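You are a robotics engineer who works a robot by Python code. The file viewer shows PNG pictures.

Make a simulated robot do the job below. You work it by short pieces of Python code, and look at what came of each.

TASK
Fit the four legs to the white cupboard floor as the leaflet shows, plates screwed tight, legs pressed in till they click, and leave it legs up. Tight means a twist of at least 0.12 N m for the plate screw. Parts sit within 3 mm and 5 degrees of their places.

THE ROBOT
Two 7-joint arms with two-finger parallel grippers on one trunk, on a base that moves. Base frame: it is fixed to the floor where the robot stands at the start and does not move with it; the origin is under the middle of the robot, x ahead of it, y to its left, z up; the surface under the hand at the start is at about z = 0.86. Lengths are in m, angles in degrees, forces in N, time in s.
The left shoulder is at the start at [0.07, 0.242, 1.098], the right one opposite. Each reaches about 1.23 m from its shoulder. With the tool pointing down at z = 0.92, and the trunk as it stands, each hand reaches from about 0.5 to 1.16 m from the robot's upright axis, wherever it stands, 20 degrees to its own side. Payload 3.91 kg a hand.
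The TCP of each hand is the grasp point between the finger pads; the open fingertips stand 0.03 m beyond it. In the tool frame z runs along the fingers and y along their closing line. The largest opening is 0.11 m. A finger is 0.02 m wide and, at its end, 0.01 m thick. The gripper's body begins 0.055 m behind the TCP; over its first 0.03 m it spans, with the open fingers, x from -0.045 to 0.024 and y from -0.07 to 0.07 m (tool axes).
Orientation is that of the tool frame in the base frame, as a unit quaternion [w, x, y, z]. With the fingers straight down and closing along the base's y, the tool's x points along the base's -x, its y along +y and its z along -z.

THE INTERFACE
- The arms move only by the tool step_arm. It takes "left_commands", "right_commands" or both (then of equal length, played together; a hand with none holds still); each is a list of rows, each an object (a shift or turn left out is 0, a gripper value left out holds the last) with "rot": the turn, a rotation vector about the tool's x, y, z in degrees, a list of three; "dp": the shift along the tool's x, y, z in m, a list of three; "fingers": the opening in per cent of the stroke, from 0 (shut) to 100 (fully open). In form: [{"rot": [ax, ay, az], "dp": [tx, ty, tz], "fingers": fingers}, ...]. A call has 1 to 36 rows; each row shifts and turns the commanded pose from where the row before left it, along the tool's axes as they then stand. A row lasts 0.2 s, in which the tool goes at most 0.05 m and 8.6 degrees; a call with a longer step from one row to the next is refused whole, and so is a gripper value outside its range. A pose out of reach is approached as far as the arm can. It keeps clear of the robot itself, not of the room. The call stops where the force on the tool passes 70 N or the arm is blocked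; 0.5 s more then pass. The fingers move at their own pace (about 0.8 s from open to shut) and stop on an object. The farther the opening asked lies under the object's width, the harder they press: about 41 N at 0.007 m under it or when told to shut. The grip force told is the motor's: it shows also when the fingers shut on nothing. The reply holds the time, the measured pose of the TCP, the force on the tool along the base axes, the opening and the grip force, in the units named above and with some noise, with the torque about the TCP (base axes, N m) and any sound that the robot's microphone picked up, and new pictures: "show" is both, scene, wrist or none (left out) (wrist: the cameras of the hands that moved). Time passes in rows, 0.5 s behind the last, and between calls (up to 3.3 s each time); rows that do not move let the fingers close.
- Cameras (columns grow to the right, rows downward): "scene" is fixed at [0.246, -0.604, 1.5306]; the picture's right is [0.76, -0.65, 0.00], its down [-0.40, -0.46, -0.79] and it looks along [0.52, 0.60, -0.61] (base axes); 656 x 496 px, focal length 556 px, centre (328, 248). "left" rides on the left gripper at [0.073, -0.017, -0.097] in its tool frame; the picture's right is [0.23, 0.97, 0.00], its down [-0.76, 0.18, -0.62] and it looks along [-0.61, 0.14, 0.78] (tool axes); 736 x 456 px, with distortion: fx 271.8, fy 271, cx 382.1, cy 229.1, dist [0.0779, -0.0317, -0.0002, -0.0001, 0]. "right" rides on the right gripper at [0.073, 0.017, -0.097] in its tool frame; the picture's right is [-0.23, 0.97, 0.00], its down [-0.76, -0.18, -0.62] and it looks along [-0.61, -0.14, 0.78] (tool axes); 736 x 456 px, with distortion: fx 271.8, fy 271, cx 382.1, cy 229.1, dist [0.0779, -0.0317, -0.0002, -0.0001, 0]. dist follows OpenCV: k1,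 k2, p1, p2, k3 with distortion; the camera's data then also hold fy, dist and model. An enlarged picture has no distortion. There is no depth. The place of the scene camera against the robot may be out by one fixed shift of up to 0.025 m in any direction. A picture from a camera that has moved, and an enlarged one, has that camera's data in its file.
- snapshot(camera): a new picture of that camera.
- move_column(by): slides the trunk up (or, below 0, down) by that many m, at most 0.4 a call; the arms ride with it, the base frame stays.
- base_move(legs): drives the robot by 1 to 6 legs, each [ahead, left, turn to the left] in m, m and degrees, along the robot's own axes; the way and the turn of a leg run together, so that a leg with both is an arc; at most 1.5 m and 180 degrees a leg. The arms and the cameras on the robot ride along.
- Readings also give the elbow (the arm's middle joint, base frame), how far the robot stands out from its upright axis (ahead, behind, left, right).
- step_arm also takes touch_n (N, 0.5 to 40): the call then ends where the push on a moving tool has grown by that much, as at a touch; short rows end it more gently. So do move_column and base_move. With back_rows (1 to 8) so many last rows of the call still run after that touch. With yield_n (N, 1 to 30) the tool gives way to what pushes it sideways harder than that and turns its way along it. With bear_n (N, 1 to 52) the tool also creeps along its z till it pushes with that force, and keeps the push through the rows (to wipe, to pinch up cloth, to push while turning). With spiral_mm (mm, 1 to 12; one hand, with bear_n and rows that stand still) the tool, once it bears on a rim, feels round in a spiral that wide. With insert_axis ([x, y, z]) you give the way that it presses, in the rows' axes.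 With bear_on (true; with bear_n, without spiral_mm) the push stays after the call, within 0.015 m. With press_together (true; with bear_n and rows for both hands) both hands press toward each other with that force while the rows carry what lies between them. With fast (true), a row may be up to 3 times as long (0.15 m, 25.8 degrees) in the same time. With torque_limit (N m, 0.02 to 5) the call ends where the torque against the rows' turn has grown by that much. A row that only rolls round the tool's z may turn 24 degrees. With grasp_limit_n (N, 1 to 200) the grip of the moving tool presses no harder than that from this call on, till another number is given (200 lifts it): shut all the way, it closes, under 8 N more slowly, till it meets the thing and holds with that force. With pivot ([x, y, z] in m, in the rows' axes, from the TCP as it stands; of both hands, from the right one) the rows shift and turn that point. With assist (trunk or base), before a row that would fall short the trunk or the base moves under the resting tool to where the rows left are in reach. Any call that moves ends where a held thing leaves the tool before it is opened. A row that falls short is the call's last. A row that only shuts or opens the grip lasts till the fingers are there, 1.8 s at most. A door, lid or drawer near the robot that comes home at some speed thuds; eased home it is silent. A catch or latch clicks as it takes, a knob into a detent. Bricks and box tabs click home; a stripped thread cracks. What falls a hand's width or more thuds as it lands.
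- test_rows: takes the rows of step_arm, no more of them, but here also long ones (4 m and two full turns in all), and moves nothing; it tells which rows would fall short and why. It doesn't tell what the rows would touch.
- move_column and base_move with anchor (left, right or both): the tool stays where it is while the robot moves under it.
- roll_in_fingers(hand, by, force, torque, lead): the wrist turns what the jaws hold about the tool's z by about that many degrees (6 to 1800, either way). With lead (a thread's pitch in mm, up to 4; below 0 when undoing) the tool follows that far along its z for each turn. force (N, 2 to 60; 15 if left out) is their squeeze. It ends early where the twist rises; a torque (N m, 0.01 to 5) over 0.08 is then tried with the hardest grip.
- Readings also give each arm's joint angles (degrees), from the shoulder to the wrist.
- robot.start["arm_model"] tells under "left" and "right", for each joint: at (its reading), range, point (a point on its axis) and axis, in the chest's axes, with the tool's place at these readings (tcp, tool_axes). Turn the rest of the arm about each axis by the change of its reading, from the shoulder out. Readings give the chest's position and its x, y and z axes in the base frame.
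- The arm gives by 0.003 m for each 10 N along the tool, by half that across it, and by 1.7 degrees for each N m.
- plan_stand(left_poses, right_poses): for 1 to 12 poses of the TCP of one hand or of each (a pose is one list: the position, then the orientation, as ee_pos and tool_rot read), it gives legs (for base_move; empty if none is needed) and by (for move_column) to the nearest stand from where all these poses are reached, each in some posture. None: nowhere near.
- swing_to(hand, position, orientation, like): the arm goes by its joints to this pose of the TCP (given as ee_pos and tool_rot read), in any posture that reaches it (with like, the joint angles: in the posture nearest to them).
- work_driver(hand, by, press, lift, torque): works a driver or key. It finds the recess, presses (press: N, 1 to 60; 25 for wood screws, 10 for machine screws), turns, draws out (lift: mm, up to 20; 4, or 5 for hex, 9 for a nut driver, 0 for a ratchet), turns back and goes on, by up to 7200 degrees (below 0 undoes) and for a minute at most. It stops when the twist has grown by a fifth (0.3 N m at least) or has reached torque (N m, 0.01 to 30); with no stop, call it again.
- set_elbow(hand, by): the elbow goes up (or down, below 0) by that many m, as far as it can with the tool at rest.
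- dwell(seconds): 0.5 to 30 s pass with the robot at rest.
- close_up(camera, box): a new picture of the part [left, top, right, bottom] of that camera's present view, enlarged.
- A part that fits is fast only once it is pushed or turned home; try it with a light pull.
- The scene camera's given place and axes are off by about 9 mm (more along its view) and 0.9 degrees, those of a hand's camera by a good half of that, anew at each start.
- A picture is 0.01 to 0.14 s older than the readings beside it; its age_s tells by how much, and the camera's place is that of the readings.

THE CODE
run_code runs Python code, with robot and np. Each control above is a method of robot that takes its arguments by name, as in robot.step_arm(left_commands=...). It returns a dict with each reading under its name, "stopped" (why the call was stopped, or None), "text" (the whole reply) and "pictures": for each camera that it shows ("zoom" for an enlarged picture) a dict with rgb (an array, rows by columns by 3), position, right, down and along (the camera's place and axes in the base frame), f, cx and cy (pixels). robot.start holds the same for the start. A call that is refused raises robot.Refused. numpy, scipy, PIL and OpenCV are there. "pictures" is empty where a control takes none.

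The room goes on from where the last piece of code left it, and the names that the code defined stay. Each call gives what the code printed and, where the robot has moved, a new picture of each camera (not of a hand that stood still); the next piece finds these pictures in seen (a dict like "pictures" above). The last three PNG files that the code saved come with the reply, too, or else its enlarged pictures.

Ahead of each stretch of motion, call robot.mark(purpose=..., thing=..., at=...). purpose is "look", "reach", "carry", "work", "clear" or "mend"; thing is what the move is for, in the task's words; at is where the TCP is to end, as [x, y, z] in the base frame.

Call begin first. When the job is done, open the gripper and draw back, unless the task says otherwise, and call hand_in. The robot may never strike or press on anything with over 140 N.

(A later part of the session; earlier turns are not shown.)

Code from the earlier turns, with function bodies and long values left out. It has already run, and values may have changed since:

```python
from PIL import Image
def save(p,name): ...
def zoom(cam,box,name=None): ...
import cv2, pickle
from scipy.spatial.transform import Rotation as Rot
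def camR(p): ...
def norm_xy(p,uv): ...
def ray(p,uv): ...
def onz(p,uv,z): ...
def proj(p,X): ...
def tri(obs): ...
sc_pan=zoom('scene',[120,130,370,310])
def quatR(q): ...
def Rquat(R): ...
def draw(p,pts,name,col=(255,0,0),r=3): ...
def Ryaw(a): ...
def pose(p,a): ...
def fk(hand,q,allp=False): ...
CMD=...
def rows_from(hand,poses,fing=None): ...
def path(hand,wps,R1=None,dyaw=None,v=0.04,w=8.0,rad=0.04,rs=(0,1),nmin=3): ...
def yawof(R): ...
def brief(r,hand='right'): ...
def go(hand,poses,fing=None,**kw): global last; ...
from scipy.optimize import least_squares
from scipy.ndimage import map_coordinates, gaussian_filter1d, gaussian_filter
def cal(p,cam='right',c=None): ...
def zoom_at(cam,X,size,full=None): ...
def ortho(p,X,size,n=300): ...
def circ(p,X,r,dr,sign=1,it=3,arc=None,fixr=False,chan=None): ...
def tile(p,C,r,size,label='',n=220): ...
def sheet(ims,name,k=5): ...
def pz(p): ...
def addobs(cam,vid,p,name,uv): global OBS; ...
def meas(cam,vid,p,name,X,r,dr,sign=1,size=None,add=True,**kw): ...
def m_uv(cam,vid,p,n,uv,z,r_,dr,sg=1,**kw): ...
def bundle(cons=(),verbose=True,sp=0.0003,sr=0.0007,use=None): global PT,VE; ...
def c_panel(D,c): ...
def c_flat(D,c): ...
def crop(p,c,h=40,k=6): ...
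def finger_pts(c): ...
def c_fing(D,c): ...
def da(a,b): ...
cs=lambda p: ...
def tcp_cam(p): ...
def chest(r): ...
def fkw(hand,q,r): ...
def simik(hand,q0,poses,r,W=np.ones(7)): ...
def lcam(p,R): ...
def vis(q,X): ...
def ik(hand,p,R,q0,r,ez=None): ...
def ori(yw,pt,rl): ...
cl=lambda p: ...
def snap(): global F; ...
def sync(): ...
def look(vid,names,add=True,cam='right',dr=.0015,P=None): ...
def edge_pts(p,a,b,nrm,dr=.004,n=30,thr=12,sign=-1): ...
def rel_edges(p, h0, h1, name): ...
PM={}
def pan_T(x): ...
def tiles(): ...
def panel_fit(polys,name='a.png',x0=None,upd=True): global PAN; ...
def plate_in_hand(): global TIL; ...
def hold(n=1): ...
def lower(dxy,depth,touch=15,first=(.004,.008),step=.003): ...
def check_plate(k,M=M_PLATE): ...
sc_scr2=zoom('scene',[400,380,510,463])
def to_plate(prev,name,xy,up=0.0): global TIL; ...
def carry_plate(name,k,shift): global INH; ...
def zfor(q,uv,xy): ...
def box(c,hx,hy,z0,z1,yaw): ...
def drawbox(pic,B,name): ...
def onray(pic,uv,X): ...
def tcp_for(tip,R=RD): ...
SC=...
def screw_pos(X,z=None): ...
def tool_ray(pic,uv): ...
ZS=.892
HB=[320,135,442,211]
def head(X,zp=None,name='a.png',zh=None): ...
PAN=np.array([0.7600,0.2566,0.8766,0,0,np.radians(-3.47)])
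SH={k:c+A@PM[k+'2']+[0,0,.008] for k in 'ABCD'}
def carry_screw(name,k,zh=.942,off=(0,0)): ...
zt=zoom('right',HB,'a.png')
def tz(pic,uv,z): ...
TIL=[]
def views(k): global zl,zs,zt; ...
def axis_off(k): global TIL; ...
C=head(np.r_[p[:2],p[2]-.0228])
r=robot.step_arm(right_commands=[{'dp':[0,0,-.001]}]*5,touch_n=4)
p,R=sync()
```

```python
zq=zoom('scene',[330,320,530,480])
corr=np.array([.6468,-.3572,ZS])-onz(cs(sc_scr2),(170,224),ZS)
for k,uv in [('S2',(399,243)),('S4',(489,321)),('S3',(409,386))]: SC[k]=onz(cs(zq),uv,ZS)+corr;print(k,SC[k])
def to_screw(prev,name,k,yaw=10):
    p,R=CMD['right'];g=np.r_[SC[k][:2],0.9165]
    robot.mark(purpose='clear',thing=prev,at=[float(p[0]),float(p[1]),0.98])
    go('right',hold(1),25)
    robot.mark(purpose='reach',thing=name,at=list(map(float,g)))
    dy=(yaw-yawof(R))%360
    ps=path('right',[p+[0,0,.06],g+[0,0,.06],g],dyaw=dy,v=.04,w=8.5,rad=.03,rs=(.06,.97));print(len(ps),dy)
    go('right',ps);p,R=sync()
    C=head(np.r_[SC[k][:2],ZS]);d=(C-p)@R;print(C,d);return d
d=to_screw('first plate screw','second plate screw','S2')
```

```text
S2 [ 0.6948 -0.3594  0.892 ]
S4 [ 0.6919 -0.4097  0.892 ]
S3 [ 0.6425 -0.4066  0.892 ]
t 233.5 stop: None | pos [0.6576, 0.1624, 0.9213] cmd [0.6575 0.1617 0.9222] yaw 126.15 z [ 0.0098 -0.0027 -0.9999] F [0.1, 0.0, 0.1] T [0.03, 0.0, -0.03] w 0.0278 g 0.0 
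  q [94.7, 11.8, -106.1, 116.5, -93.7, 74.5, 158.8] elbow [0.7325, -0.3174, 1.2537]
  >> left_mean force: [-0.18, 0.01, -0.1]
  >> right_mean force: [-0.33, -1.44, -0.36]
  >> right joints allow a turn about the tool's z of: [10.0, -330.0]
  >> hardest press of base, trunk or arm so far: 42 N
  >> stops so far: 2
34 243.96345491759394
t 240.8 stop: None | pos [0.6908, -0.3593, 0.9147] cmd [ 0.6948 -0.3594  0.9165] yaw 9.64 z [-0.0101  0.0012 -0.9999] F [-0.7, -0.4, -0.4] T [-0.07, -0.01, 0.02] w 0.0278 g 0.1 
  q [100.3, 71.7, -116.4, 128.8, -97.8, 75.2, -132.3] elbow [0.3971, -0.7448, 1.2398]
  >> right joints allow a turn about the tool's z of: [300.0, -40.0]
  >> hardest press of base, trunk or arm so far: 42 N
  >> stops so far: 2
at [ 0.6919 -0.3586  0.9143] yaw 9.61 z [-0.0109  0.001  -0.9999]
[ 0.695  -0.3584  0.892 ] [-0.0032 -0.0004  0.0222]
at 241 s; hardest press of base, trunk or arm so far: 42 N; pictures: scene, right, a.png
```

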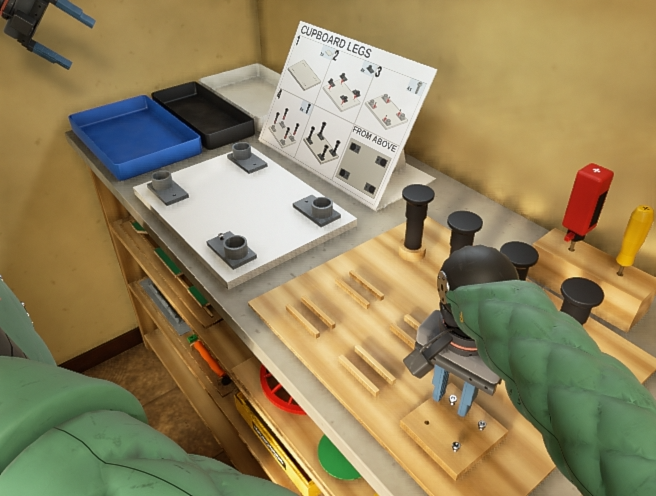

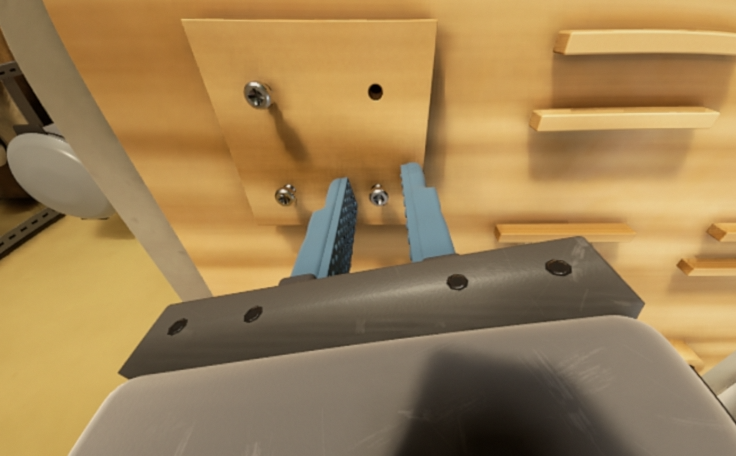

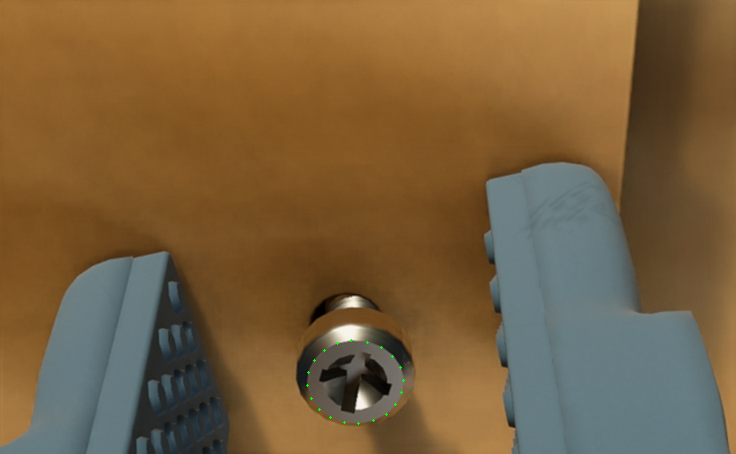

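```python
def scene_panel(pic,x0):
    q=cs(pic);x=np.array(x0,float)
    for dr in(.008,.003):
        c,A=pan_T(np.r_[x[:2],.8775,0,0,x[2]]);E=[]
        for ax,sg,dist,hl in((0,1,.15,.195),(0,-1,.15,.195),(1,1,.2,.145),(1,-1,.2,.145)):
            n_=A[:,ax]*sg;t_=A[:,1-ax];E+=[(e,ax,sg,dist) for e in edge_pts(q,c+n_*dist-t_*hl,c+n_*dist+t_*hl,n_,dr=dr,n=60,thr=10)]
        P=np.array([e[0] for e in E]);ax=np.array([e[1] for e in E]);sg=np.array([e[2] for e in E]);ds=np.array([e[3] for e in E])
        def f(x):
            c,A=pan_T(np.r_[x[:2],.8775,0,0,x[2]]);return ((P-c)@A)[np.arange(len(P)),ax]*sg-ds*1.003
        x=least_squares(f,x,loss='soft_l1',f_scale=.0005,x_scale=.001).x;x=least_squares(f,x,loss='cauchy',f_scale=.0004,x_scale=.001).x
    return x,np.median(abs(f(x)))
SP0,e=scene_panel(sc_pan,[.76,.26,np.radians(-3.5)]);print(SP0,e)
SPL=SP0.copy()
def update_panel():
    global PAN,SH,SPL
    SPL,e=scene_panel(zoom('scene',[120,130,370,310]),SPL);d=SPL-SP0;print('panel moved mm',d[:2]*1e3,'deg',np.degrees(d[2]),e)
    PAN=np.array([.76+d[0],.2566+d[1],.8766,0,0,np.radians(-3.5)+d[2]]);c,A=pan_T(PAN);SH={k:c+A@PM[k+'2']+[0,0,.0085] for k in 'ABCD'};print(SH)
update_panel()
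p,R=CMD['right'];go('right',[(p+R@[d[0],d[1]+.0004,0]+[0,0,.0015],Ryaw(10))]);p,R=sync()
C=head(np.r_[SC['S2'][:2],ZS]);d=(C-p)@R;print(C,d)
save(zoom_at('scene',SH['A'],.02),'b.png')
```

```text
[ 0.7593  0.2585 -0.0614] 0.00017028207180473653
panel moved mm [ 2.35   -2.5226] deg 0.9577732145478048 0.0001721539631042851
{'A': array([0.6581, 0.1606, 0.8851]), 'B': array([0.8579, 0.1517, 0.8851]), 'C': array([0.6668, 0.3564, 0.8851]), 'D': array([0.8666, 0.3475, 0.8851])}
t 241.5 stop: None | pos [0.6941, -0.3583, 0.9144] cmd [ 0.6951 -0.358   0.9157] yaw 10.10 z [ 0.002   0.0002 -1.    ] F [0.1, 1.2, 0.2] T [-0.01, 0.01, 0.0] w 0.0278 g 0.0 
  q [100.3, 71.7, -116.3, 128.8, -98.2, 75.0, -132.6] elbow [0.3971, -0.7448, 1.2398]
  >> right joints allow a turn about the tool's z of: [300.0, -40.0]
  >> hardest press of base, trunk or arm so far: 42 N
  >> stops so far: 2
at [ 0.6942 -0.3583  0.9146] yaw 10.09 z [ 0.0002  0.0002 -1.    ]
[ 0.6946 -0.3582  0.892 ] [-0.0004  0.      0.0226]
at 241 s; hardest press of base, trunk or arm so far: 42 N; pictures: scene, a.png, b.png
```

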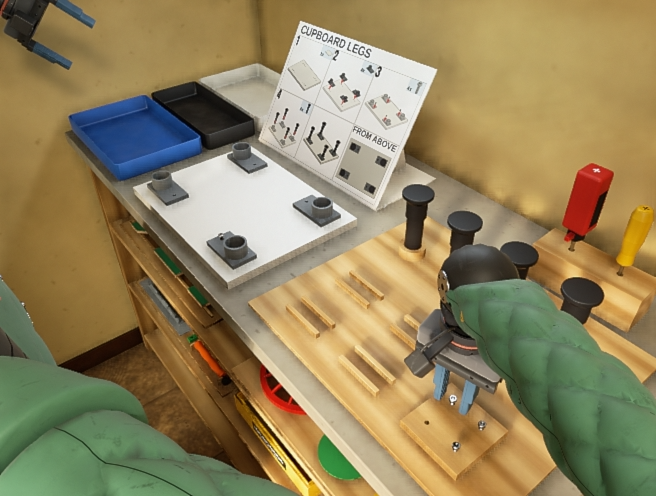

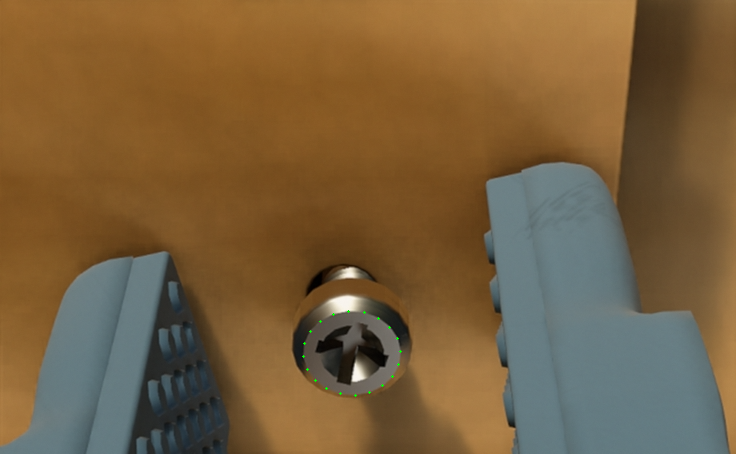

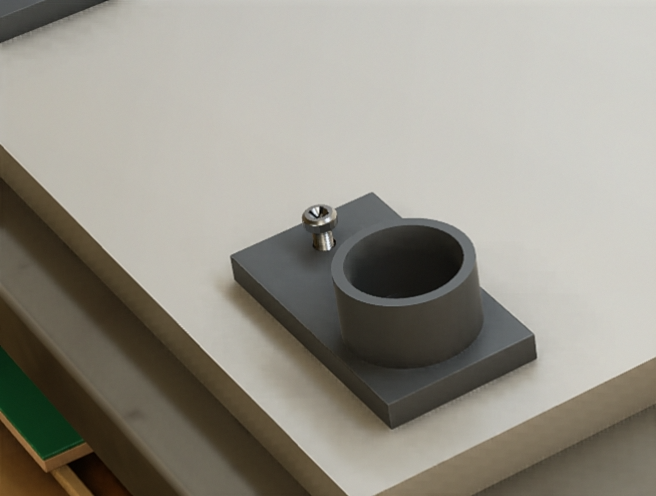

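```python
def carry_screw(name,k,zh=.9415,off=(0,0),yaw=10):
    global TIL
    go('right',hold(1),0,grasp_limit_n=20);p,R=sync();hz=p[2]-ZS
    t=np.r_[SH[k][:2]+off,zh]
    robot.mark(purpose='carry',thing=name,at=[float(t[0]),float(t[1]),0.923])
    up=[(p+[0,0,d],R) for d in(.003,.009,.018)]
    CMD['right']=[up[-1][0],R];ps=up+path('right',[p+[0,0,.075],t+[0,0,.045],t],R1=Ryaw(yaw),v=.04,rad=.03);CMD['right']=[p,R]
    go('right',ps);p,R=sync();views(k);TIL=[]
    hC=meas('right','v',zt,'h',SH[k]+[0,0,.0005],.0036,.003,add=False);print('hole in tool',(hC-p)@R,'head z',hz)
    im=(255*(zt['rgb']/255.)**.6).astype(np.uint8)
    for X,rr in((hC,.0036),(p+R@[0,-.0004,hz],.00435),(p+R@[0,-.0004,hz+.0232],.003)):
        for u,v in proj(cal(zt),[X+[rr*np.cos(a),rr*np.sin(a),0] for a in np.linspace(0,6.28,19)]): cv2.circle(im,(int(u+.5),int(v+.5)),1,(0,255,0),-1)
    Image.fromarray(im[120:420,230:470]).resize((720,900),Image.BICUBIC).save('a.png')
    return p,R,hC,hz
p,R,hC,hz=carry_screw('second plate screw','B')
```

```text
t 243.0 stop: None | pos [0.6944, -0.3586, 0.9147] cmd [ 0.6942 -0.3583  0.9146] yaw 10.10 z [ 0.0038  0.0023 -1.    ] F [0.4, -0.4, -0.2] T [-0.02, 0.0, -0.01] w 0.0098 g 22.7 
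  q [100.3, 71.8, -116.2, 128.8, -98.2, 74.9, -132.7] elbow [0.3984, -0.7473, 1.2385]
  >> left_mean force: [-0.31, 0.09, -0.04]
  >> right_mean force: [0.1, 0.08, 0.11]
  >> right joints allow a turn about the tool's z of: [300.0, -40.0]
  >> hardest press of base, trunk or arm so far: 42 N
  >> stops so far: 2
at [ 0.6945 -0.3586  0.915 ] yaw 10.08 z [ 0.0022  0.0023 -1.    ]
t 247.7 stop: None | pos [0.8575, 0.1498, 0.9411] cmd [0.8579 0.1517 0.9415] yaw 10.10 z [ 0.004   0.0004 -1.    ] F [0.2, 0.3, -0.2] T [0.0, 0.01, 0.0] w 0.0098 g 23.1 
  q [96.0, 12.7, -106.1, 94.4, -85.5, 74.5, -109.7] elbow [0.7289, -0.3281, 1.2637]
  >> right joints allow a turn about the tool's z of: [300.0, -60.0]
  >> hardest press of base, trunk or arm so far: 42 N
  >> stops so far: 2
at [0.8573 0.1499 0.9415] yaw 10.01 z [ 0.0005  0.0017 -1.    ]
v h [0.8582 0.1525 0.8856] r 3.63 e 0.201 mm
hole in tool [-0.0013  0.0023  0.0559] head z 0.022955678261589063
at 248 s; hardest press of base, trunk or arm so far: 42 N; pictures: scene, right, b.png, c.png, a.png
```

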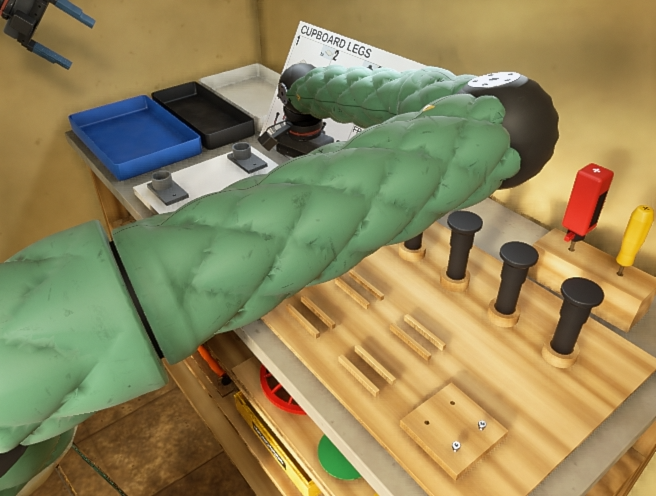

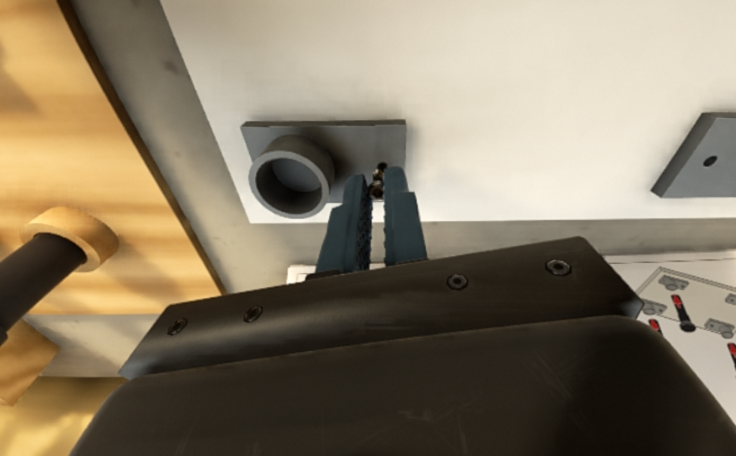

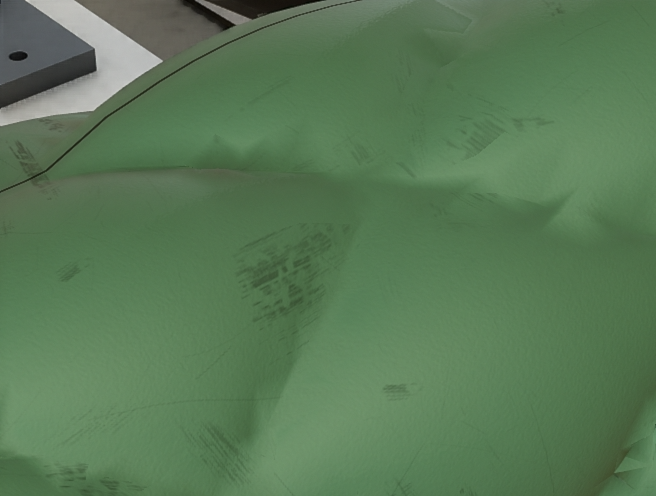

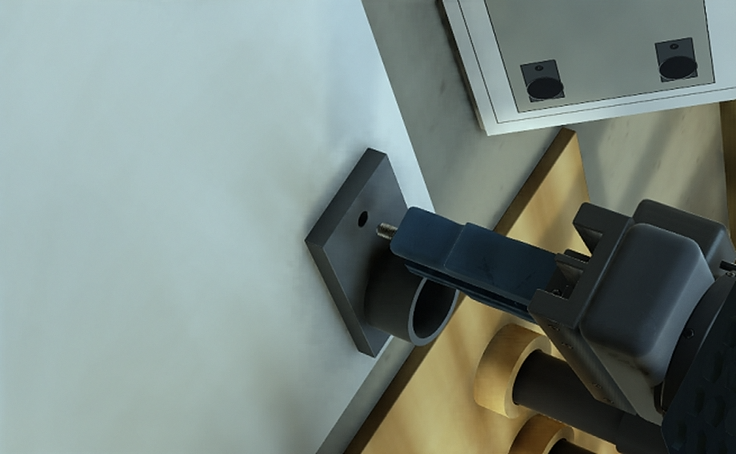

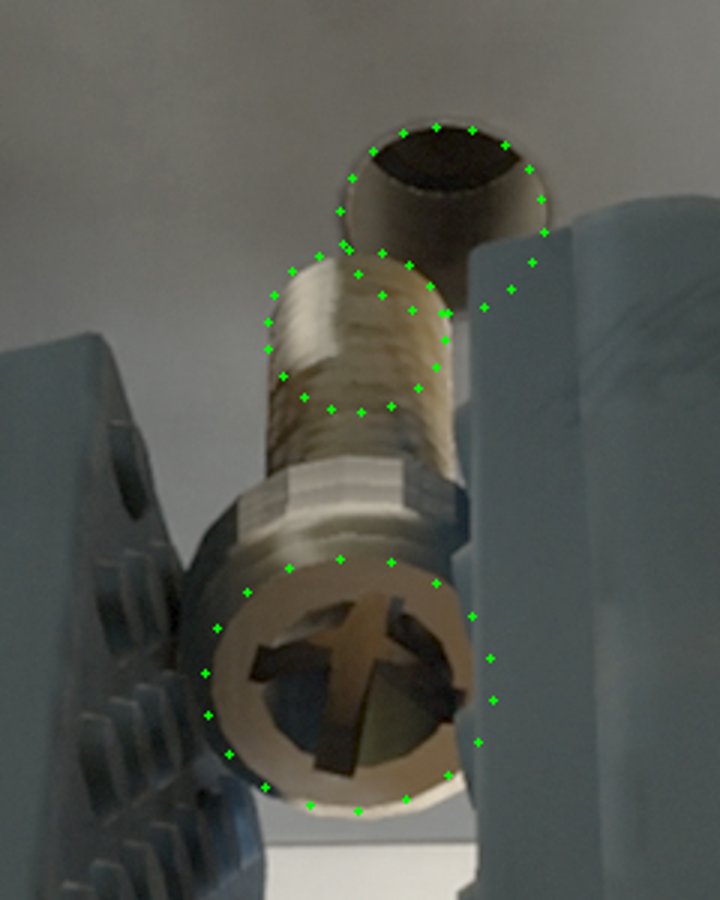

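```python
def overlay(hC,hz,name='a.png'):
    p,R=CMD['right'];im=(255*(zt['rgb']/255.)**.6).astype(np.uint8)
    for X,rr in((hC,.0036),(p+R@[0,-.0004,hz],.00435),(p+R@[0,-.0004,hz+.0232],.003)):
        for u,v in proj(cal(zt),[X+[rr*np.cos(a),rr*np.sin(a),0] for a in np.linspace(0,6.28,19)]): cv2.circle(im,(int(u+.5),int(v+.5)),1,(0,255,0),-1)
    Image.fromarray(im[120:420,230:470]).resize((480,600),Image.BICUBIC).save(name)
def sock(k):
    global TIL;TIL=[];c,A=pan_T(PAN);X=c+A@PM[k+'0']+[0,0,.033];z=cal(zoom_at('right',X,.055));best=None
    for rr,sg in((.018,1),(.018,-1),(.0215,0)):
        C,r_,e=circ(z,X,rr,.0028,sg,fixr=True,it=4)
        if best is None or e<best[1]: best=(C,e,rr)
    print('socket',best);return best[0]
s0=sock('B');rel=hC-s0
def hole_now(k):
    global zt
    p,R=sync();h=sock(k)+rel;zt=zoom('right',HB);overlay(h,hz);d=(h-p)@R;print('hole in tool',d);return p,R,h,d
dd=R@np.array([-.0013,.0027,0])*.7
go('right',[(p+dd*.7+[0,0,-.003],R),(p+dd+[0,0,-.006],R)]);p,R,h,d=hole_now('B')
```

```text
socket (array([0.8563, 0.0999, 0.9096]), 0.00010261536340233114, 0.018)
t 248.6 stop: None | pos [0.8591, 0.1516, 0.9346] cmd [0.8579 0.1519 0.9355] yaw 10.10 z [ 0.0038  0.0023 -1.    ] F [-0.6, 0.5, -0.2] T [-0.06, 0.0, 0.01] w 0.0098 g 22.9 
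  q [95.6, 12.4, -106.2, 93.9, -85.8, 74.3, -109.8] elbow [0.7312, -0.3218, 1.2608]
  >> right joints allow a turn about the tool's z of: [300.0, -60.0]
  >> hardest press of base, trunk or arm so far: 42 N
  >> stops so far: 2
at [0.8602 0.1513 0.9356] yaw 10.11 z [ 0.0016  0.0006 -1.    ]
socket (array([0.8578, 0.0989, 0.9096]), 0.00010786333503558058, 0.018)
hole in tool [0.0005 0.0003 0.05  ]
at 249 s; hardest press of base, trunk or arm so far: 42 N; pictures: scene, right, a.png
```

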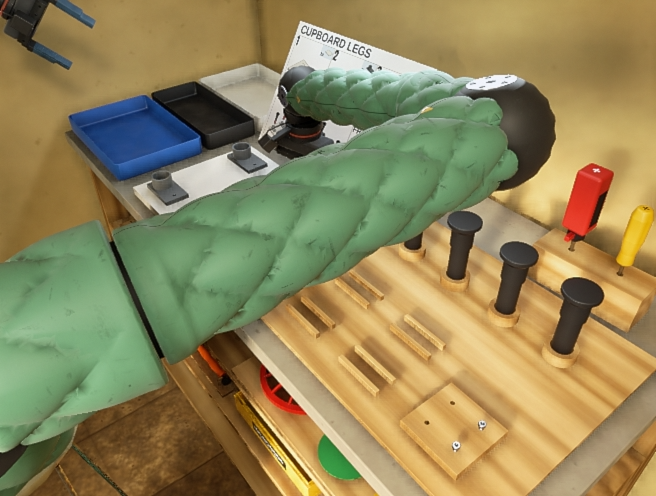

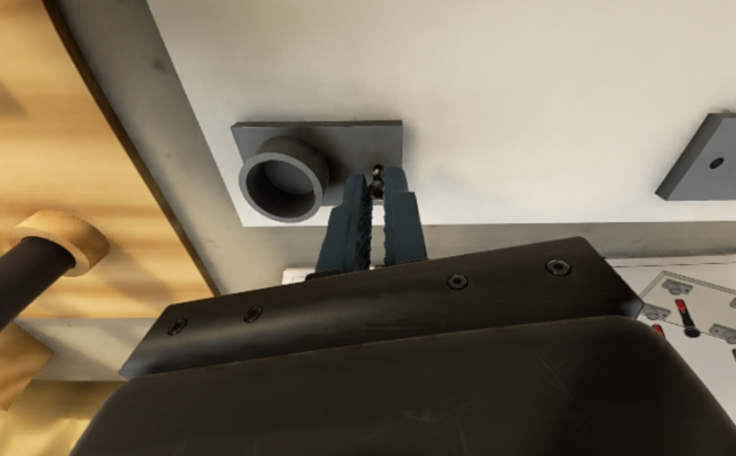

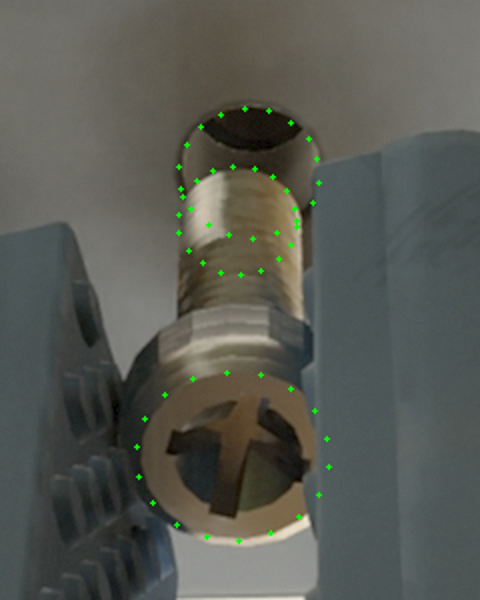

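```python
def start_screw(name,k,d,n=34):
    p,R=CMD['right']
    robot.mark(purpose='work',thing=name+', into its hole and started',at=[float(p[0]),float(p[1]),0.922])
    r=robot.step_arm(right_commands=[{'dp':[float(d[0]),float(d[1]),0]}]+[{}]*7,bear_n=4);brief(r);p,R=sync()
    if p[2]>0.9255: print('not down');views(k);return r
    r=robot.step_arm(right_commands=[{'rot':[0,0,4]}]+[{'rot':[0,0,8]}]*(n-1)+[{'rot':[0,0,4]}],bear_n=4);brief(r);p,R=sync();views(k);return r
r=start_screw('second plate screw','B',[.0002,.0004])
```

```text
t 250.6 stop: None | pos [0.8584, 0.1523, 0.9237] cmd [0.8602 0.1513 0.9356] yaw 10.10 z [ 0.0038  0.0023 -1.    ] F [-1.2, 0.0, -1.9] T [0.08, 0.01, -0.02] w 0.0099 g 23.2 
  q [94.8, 12.2, -106.6, 93.6, -86.5, 73.7, -109.8] elbow [0.7323, -0.3207, 1.2559]
  >> left_mean force: [-0.21, 0.05, 0.27]
  >> right_mean force: [0.01, 0.13, -0.27]
  >> right joints allow a turn about the tool's z of: [280.0, -60.0]
  >> hardest press of base, trunk or arm so far: 42 N
  >> stops so far: 2
at [0.8595 0.1513 0.923 ] yaw 9.97 z [ 0.0014  0.0018 -1.    ]
t 257.9 stop: None | pos [0.8581, 0.1522, 0.921] cmd [0.8595 0.1513 0.923 ] yaw 98.35 z [-0.0056 -0.0004 -1.    ] F [-2.6, 1.2, 2.3] T [-0.02, 0.05, 0.0] w 0.0096 g 22.3 
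  q [97.3, 11.2, -110.0, 93.3, -83.6, 70.9, 161.6] elbow [0.7315, -0.3132, 1.2759]
  >> right joints allow a turn about the tool's z of: [10.0, -330.0]
  >> hardest press of base, trunk or arm so far: 42 N
  >> stops so far: 2
at [0.8578 0.1518 0.9216] yaw 98.20 z [-0.0054 -0.0009 -1.    ]
at 258 s; hardest press of base, trunk or arm so far: 42 N; pictures: scene, right, a.png, b.png, c.png
```

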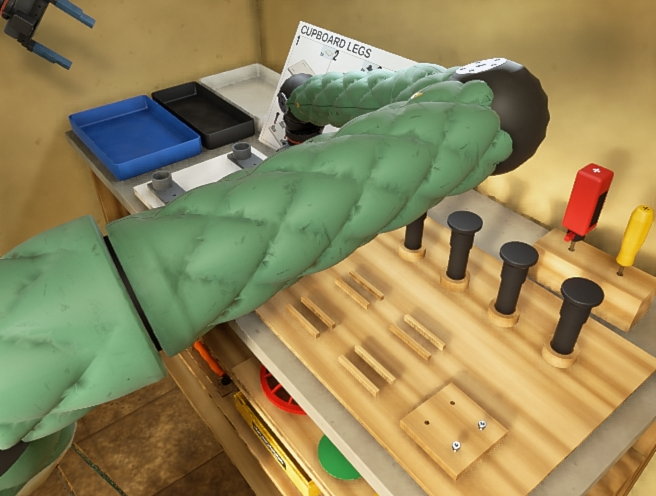

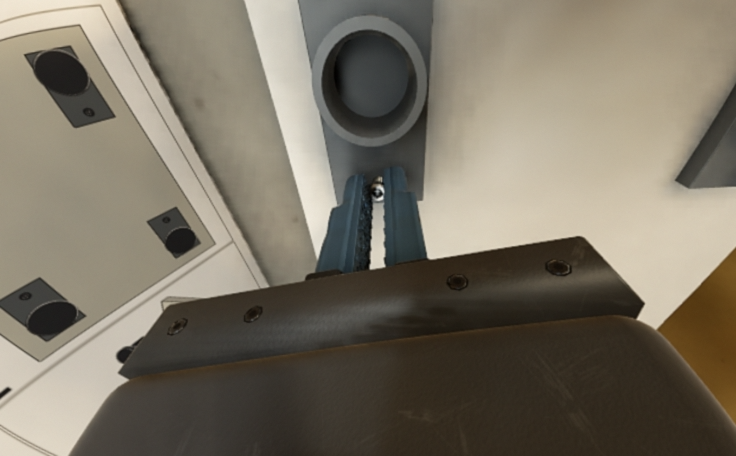

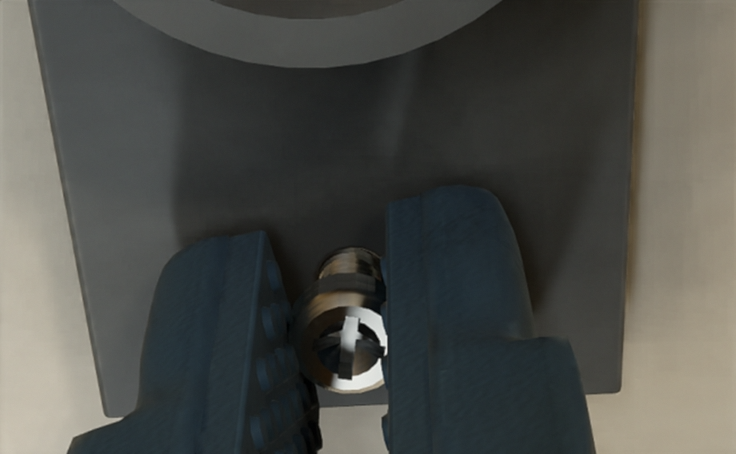

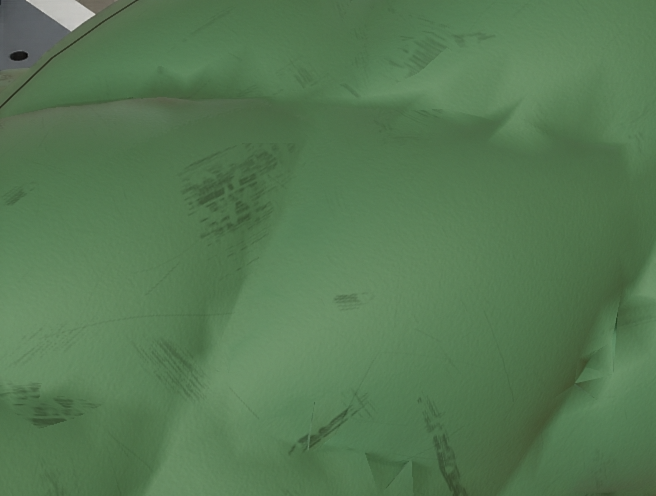

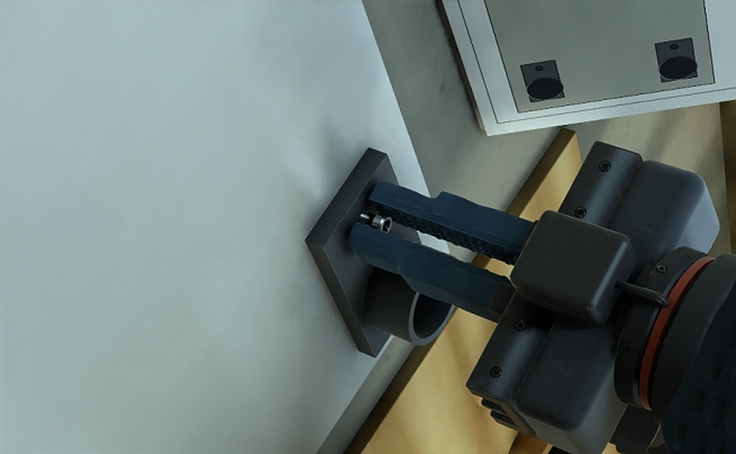

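```python
def level(ps,Ra):
    rv=Rot.from_matrix(Ra.T@Ryaw(yawof(Ra))).as_rotvec();n=len(ps)
    return [(a,b@Rot.from_rotvec(rv*(i+1)/n).as_matrix()) for i,(a,b) in enumerate(ps)]
def to_screw(prev,name,k,yaw=0):
    p,R=CMD['right'];g=np.r_[SC[k][:2],0.9165]
    robot.mark(purpose='clear',thing=prev,at=[float(p[0]),float(p[1]),0.98])
    go('right',hold(1),25)
    robot.mark(purpose='reach',thing=name,at=list(map(float,g)))
    dy=(yaw-yawof(R))%360
    ps=level(path('right',[p+[0,0,.065],g+[0,0,.06],g],dyaw=dy,v=.04,w=8.5,rad=.03,rs=(.03,.97)),R);print(len(ps),dy)
    go('right',ps);p,R=sync()
    C=head(np.r_[SC[k][:2],ZS]);d=(C-p)@R;print(C,d);return d
d=to_screw('second plate screw','third plate screw','S4',yaw=5);update_panel()
save(zoom_at('scene',SH['B'],.02),'b.png')
```

```text
t 259.6 stop: None | pos [0.8561, 0.1529, 0.9213] cmd [0.8578 0.1518 0.9216] yaw 98.28 z [-0.0056 -0.0004 -1.    ] F [0.0, -0.1, 0.5] T [0.02, 0.03, -0.01] w 0.0276 g 0.0 
  q [97.3, 11.2, -110.0, 93.5, -83.6, 70.9, 161.8] elbow [0.7315, -0.3132, 1.2759]
  >> left_mean force: [0.36, -0.02, -0.16]
  >> right_mean force: [0.18, 0.78, -0.76]
  >> right joints allow a turn about the tool's z of: [10.0, -330.0]
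  >> hardest press of base, trunk or arm so far: 42 N
  >> stops so far: 2
36 266.79998516744
t 267.2 stop: None | pos [0.6915, -0.4066, 0.9148] cmd [ 0.6919 -0.4097  0.9165] yaw 4.93 z [ 0.0019  0.0021 -1.    ] F [0.8, -0.9, 3.5] T [-0.11, -0.03, 0.04] w 0.0277 g 0.8 
  q [102.0, 76.7, -117.8, 127.4, -97.9, 75.2, -133.8] elbow [0.3523, -0.7598, 1.2327]
  >> right joints allow a turn about the tool's z of: [300.0, -30.0]
  >> hardest press of base, trunk or arm so far: 42 N
  >> stops so far: 2
at [ 0.6913 -0.4077  0.9143] yaw 4.89 z [ 0.0036  0.0026 -1.    ]
[ 0.6923 -0.4099  0.892 ] [-0.0007 -0.0023  0.0223]
panel moved mm [ 2.6962 -2.7122] deg 1.0092406366612865 0.00016823827470907604
{'A': array([0.6585, 0.1603, 0.8851]), 'B': array([0.8583, 0.1516, 0.8851]), 'C': array([0.667 , 0.3561, 0.8851]), 'D': array([0.8669, 0.3474, 0.8851])}
at 267 s; hardest press of base, trunk or arm so far: 42 N; pictures: scene, right, a.png, b.png
```

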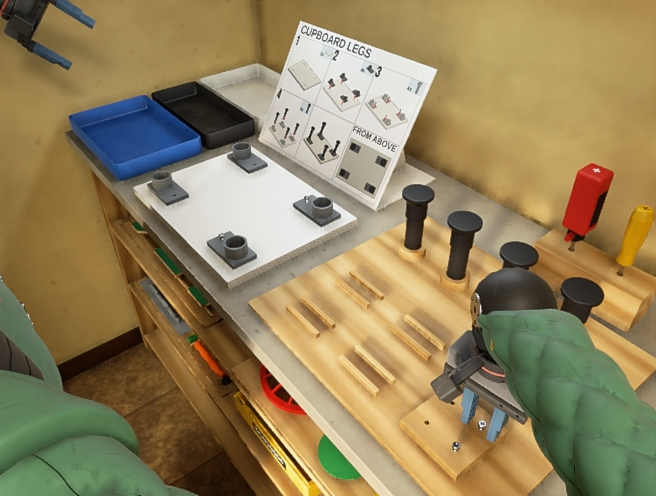

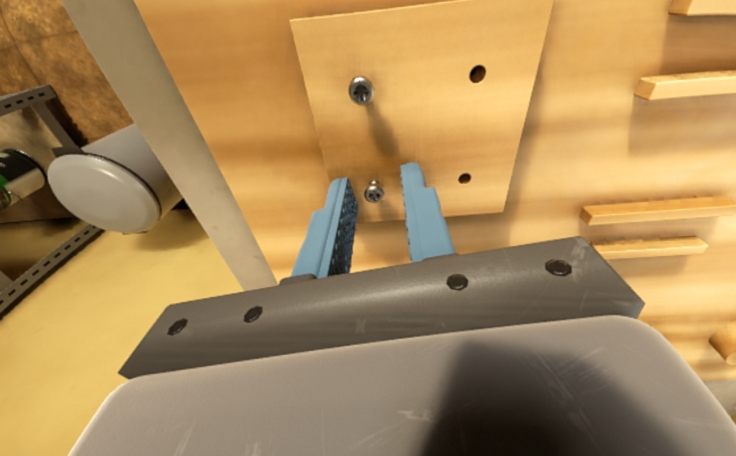

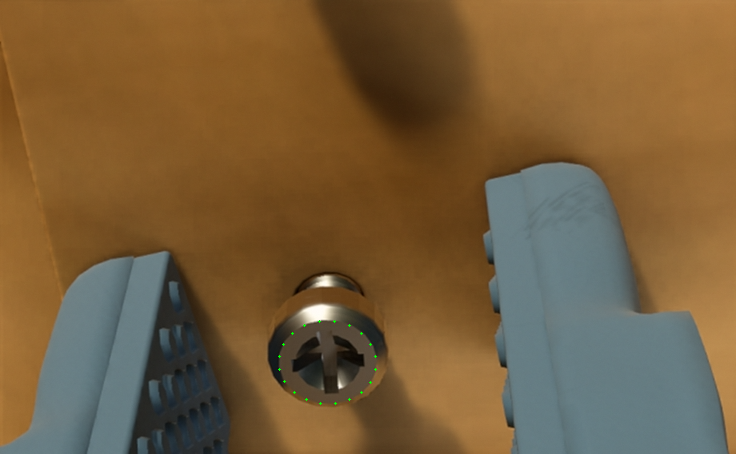

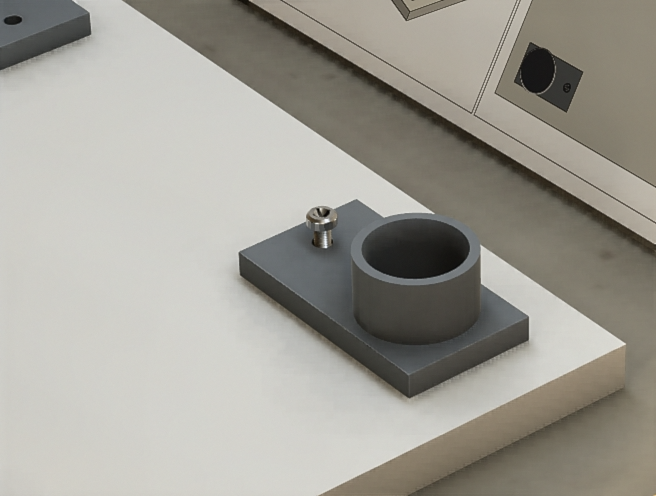

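```python
p,R=CMD['right'];go('right',[(p+R@[d[0]*.6,(d[1]+.0004)*.8,0]+[0,0,.0025],R)]);p,R=sync()
C=head(np.r_[SC['S4'][:2],ZS]);d=(C-p)@R;print(C,d)
if np.hypot(d[0],d[1]+.0004)<.0012:
    p,R,hC,hz=carry_screw('third plate screw','D',zh=.939,off=(0,.0005),yaw=10)
    s0=sock('D');rel=hC-s0;print(rel)
```

```text
t 267.8 stop: None | pos [0.6917, -0.409, 0.9138] cmd [ 0.6919 -0.4092  0.9168] yaw 4.93 z [ 0.0019  0.0021 -1.    ] F [0.8, 0.2, -0.9] T [0.01, 0.01, 0.01] w 0.0276 g 0.0 
  q [102.1, 76.9, -117.6, 127.4, -97.8, 75.5, -134.0] elbow [0.3503, -0.7595, 1.2333]
  >> right joints allow a turn about the tool's z of: [300.0, -30.0]
  >> hardest press of base, trunk or arm so far: 42 N
  >> stops so far: 2
at [ 0.6913 -0.4089  0.9151] yaw 4.83 z [ 0.0031  0.0023 -1.    ]
[ 0.6914 -0.409   0.892 ] [ 0.     -0.0002  0.0231]
t 269.4 stop: None | pos [0.6902, -0.4075, 0.9145] cmd [ 0.6913 -0.4089  0.9151] yaw 4.81 z [ 0.0037  0.0062 -1.    ] F [0.8, -0.8, 3.0] T [0.0, -0.01, -0.03] w 0.0095 g 20.9 
  q [102.0, 77.0, -117.5, 127.5, -97.8, 75.3, -134.0] elbow [0.3514, -0.7615, 1.2338]
  >> left_mean force: [0.1, -0.07, 0.04]
  >> right_mean force: [0.05, 0.08, 0.3]
  >> right joints allow a turn about the tool's z of: [300.0, -30.0]
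  >> hardest press of base, trunk or arm so far: 42 N
  >> stops so far: 2
at [ 0.6916 -0.4091  0.9159] yaw 4.81 z [ 0.0058  0.005  -1.    ]
t 275.9 stop: None | pos [0.867, 0.346, 0.9349] cmd [0.8669 0.3479 0.939 ] yaw 10.21 z [-0.0038 -0.0023 -1.    ] F [0.5, -0.5, 0.9] T [0.0, -0.01, 0.0] w 0.0095 g 21.4 
  q [93.3, -7.7, -104.1, 72.2, -82.5, 76.9, -111.5] elbow [0.7268, -0.1346, 1.2395]
  >> right joints allow a turn about the tool's z of: [290.0, -60.0]
  >> hardest press of base, trunk or arm so far: 42 N
  >> stops so far: 2
at [0.867  0.3443 0.9377] yaw 10.20 z [-0.0028 -0.0016 -1.    ]
v h [0.8694 0.3471 0.8856] r 4.33 e 0.135 mm
hole in tool [-0.003   0.0023  0.0521] head z 0.023878235682006643
socket (array([0.8714, 0.4   , 0.9096]), 0.00027740053742795687, 0.018)
[-0.002  -0.0529 -0.024 ]
at 276 s; hardest press of base, trunk or arm so far: 42 N; pictures: scene, right, b.png, c.png, a.png
```

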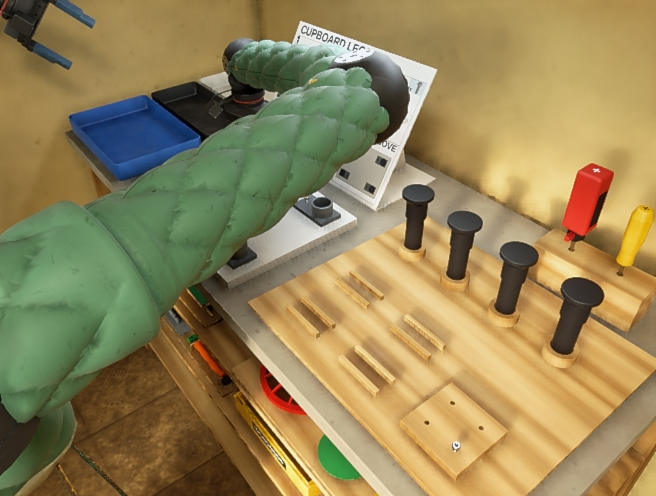

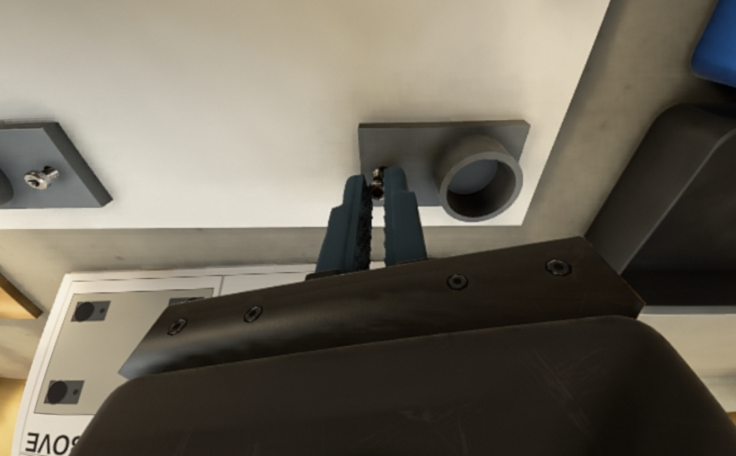

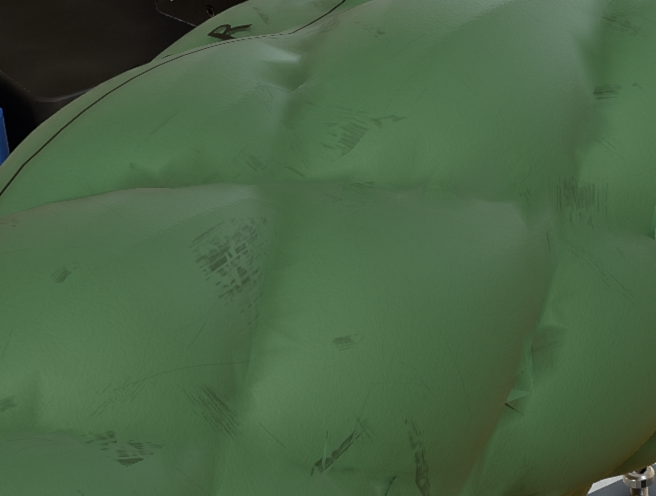

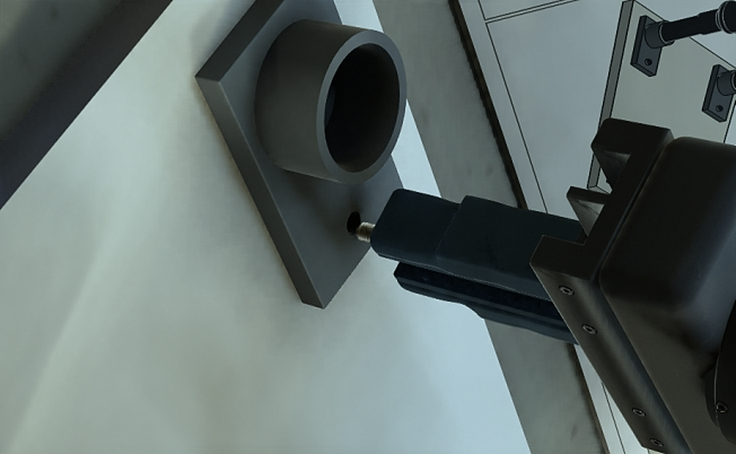

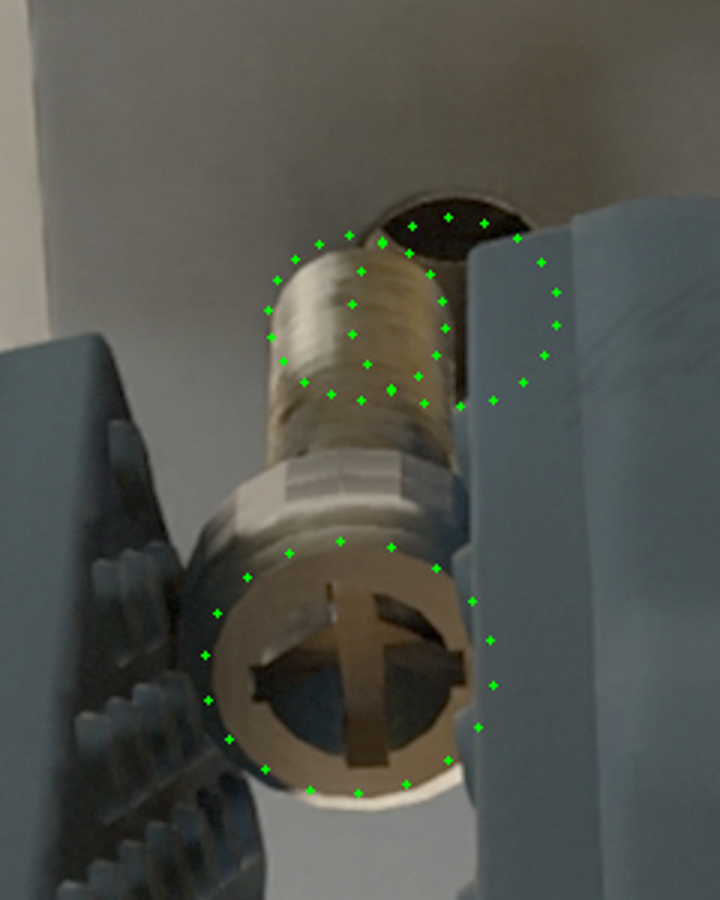

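```python
def hole_arc(X,half=45):
    global zt
    p,R=sync();zt=zoom('right',HB);pc=cal(zt);n=240;size=.024;k=n/size
    g=np.log(ortho(pc,X,size,n).astype(float).mean(2)+8);gx=gaussian_filter(g,1.2,order=(0,1));gy=gaussian_filter(g,1.2,order=(1,0))
    v=pc['position'][:2]-X[:2];a0=np.arctan2(-v[0],-v[1]);yy,xx=np.mgrid[:n,:n].astype(np.float32);S=0
    for t in a0+np.radians(np.arange(-half,half+1,4)):
        G=np.clip(gx*np.cos(t)+gy*np.sin(t),0,.12).astype(np.float32)
        S=S+cv2.remap(G,xx+np.float32(.0036*k*np.cos(t)),yy+np.float32(.0036*k*np.sin(t)),cv2.INTER_LINEAR)
    S[np.hypot(xx-n/2,yy-n/2)>.003*k]=0;j,i=np.unravel_index(S.argmax(),S.shape);h=X-np.array([j-(n-1)/2,i-(n-1)/2,0])/k
    overlay(h,hz);d=(h-p)@R;print('hole',h,'in tool',d);return p,R,h,d
hz=.0232;p,R,h,d=hole_arc(hC)
dd=R@np.array([-.0021,.0027,0])*.65
go('right',[(p+dd+[0,0,-.001],R)]);p,R,h,d=hole_arc(h);save(zoom_at('left',SH['D']+[0,0,.015],.02),'b.png')
```

```text
at [0.867  0.3443 0.9377] yaw 10.20 z [-0.0028 -0.0016 -1.    ]
hole [0.8687 0.3473 0.8856] in tool [-0.0024  0.0027  0.0521]
t 276.5 stop: None | pos [0.8666, 0.348, 0.9343] cmd [0.868  0.3463 0.9367] yaw 10.33 z [-0.004  -0.0004 -1.    ] F [-0.6, -0.6, 0.1] T [0.0, 0.02, 0.03] w 0.0095 g 21.4 
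  q [93.2, -8.1, -104.1, 71.7, -82.4, 76.9, -111.7] elbow [0.7252, -0.1325, 1.2367]
  >> right joints allow a turn about the tool's z of: [290.0, -60.0]
  >> hardest press of base, trunk or arm so far: 42 N
  >> stops so far: 2
at [0.8685 0.3473 0.935 ] yaw 10.29 z [-0.0024 -0.0024 -1.    ]
hole [0.8689 0.3474 0.8856] in tool [-0.0006  0.0001  0.0494]
at 277 s; hardest press of base, trunk or arm so far: 42 N; pictures: scene, a.png, b.png
```

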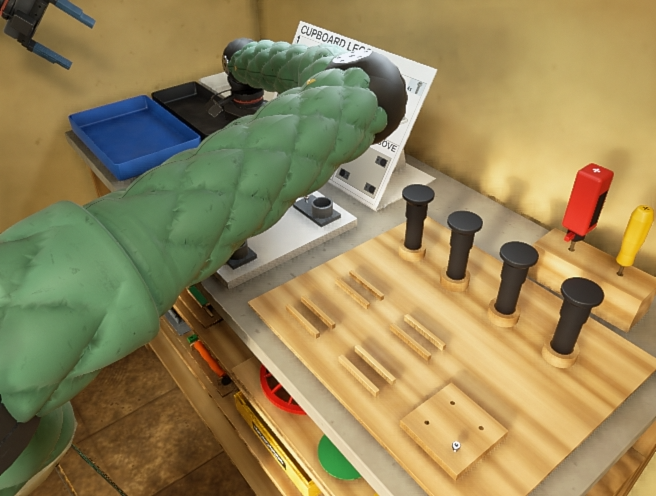

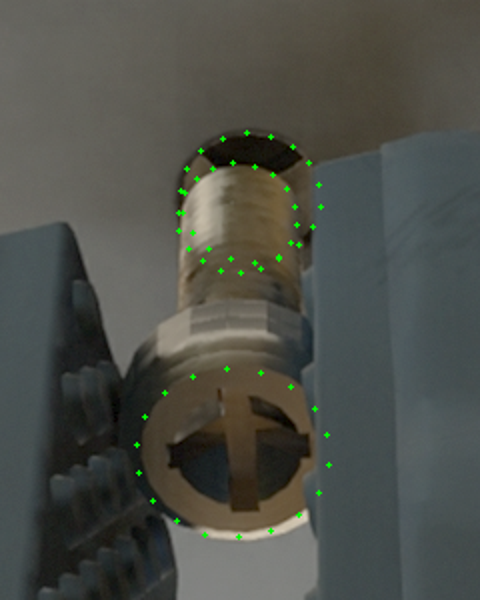

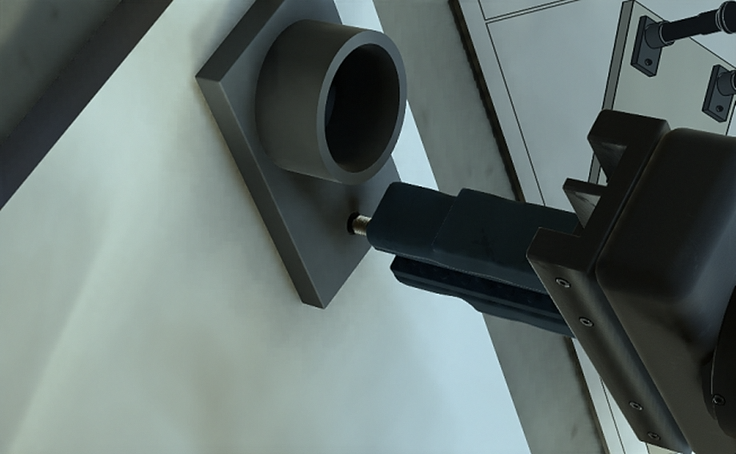

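```python
r=start_screw('third plate screw','D',[-.0003,.0002])
```

```text
t 278.5 stop: None | pos [0.8679, 0.3477, 0.9231] cmd [0.8685 0.3473 0.935 ] yaw 10.33 z [-0.002  -0.0002 -1.    ] F [2.5, 1.7, -0.4] T [0.0, -0.01, -0.01] w 0.0099 g 21.7 
  q [92.5, -8.2, -104.6, 71.4, -82.9, 76.4, -111.7] elbow [0.7262, -0.1266, 1.2303]
  >> left_mean force: [-0.01, 0.09, -0.05]
  >> right_mean force: [0.03, 0.16, 0.11]
  >> right joints allow a turn about the tool's z of: [290.0, -60.0]
  >> hardest press of base, trunk or arm so far: 42 N
  >> stops so far: 2
at [0.8693 0.347  0.9239] yaw 10.26 z [-0.0026 -0.0009 -1.    ]
t 285.9 stop: None | pos [0.8666, 0.3488, 0.9216] cmd [0.8693 0.347  0.9239] yaw 98.60 z [-0.0054 -0.0032 -1.    ] F [-4.7, -1.1, 2.1] T [-0.02, 0.14, -0.08] w 0.0099 g 21.1 
  q [101.1, -11.6, -116.8, 71.1, -68.7, 66.8, 157.3] elbow [0.7171, -0.1007, 1.3032]
  >> right joints allow a turn about the tool's z of: [20.0, -330.0]
  >> hardest press of base, trunk or arm so far: 42 N
  >> stops so far: 2
at [0.8684 0.3492 0.921 ] yaw 98.46 z [-0.0073 -0.0024 -1.    ]
at 286 s; hardest press of base, trunk or arm so far: 42 N; pictures: scene, right, a.png, b.png, c.png
```

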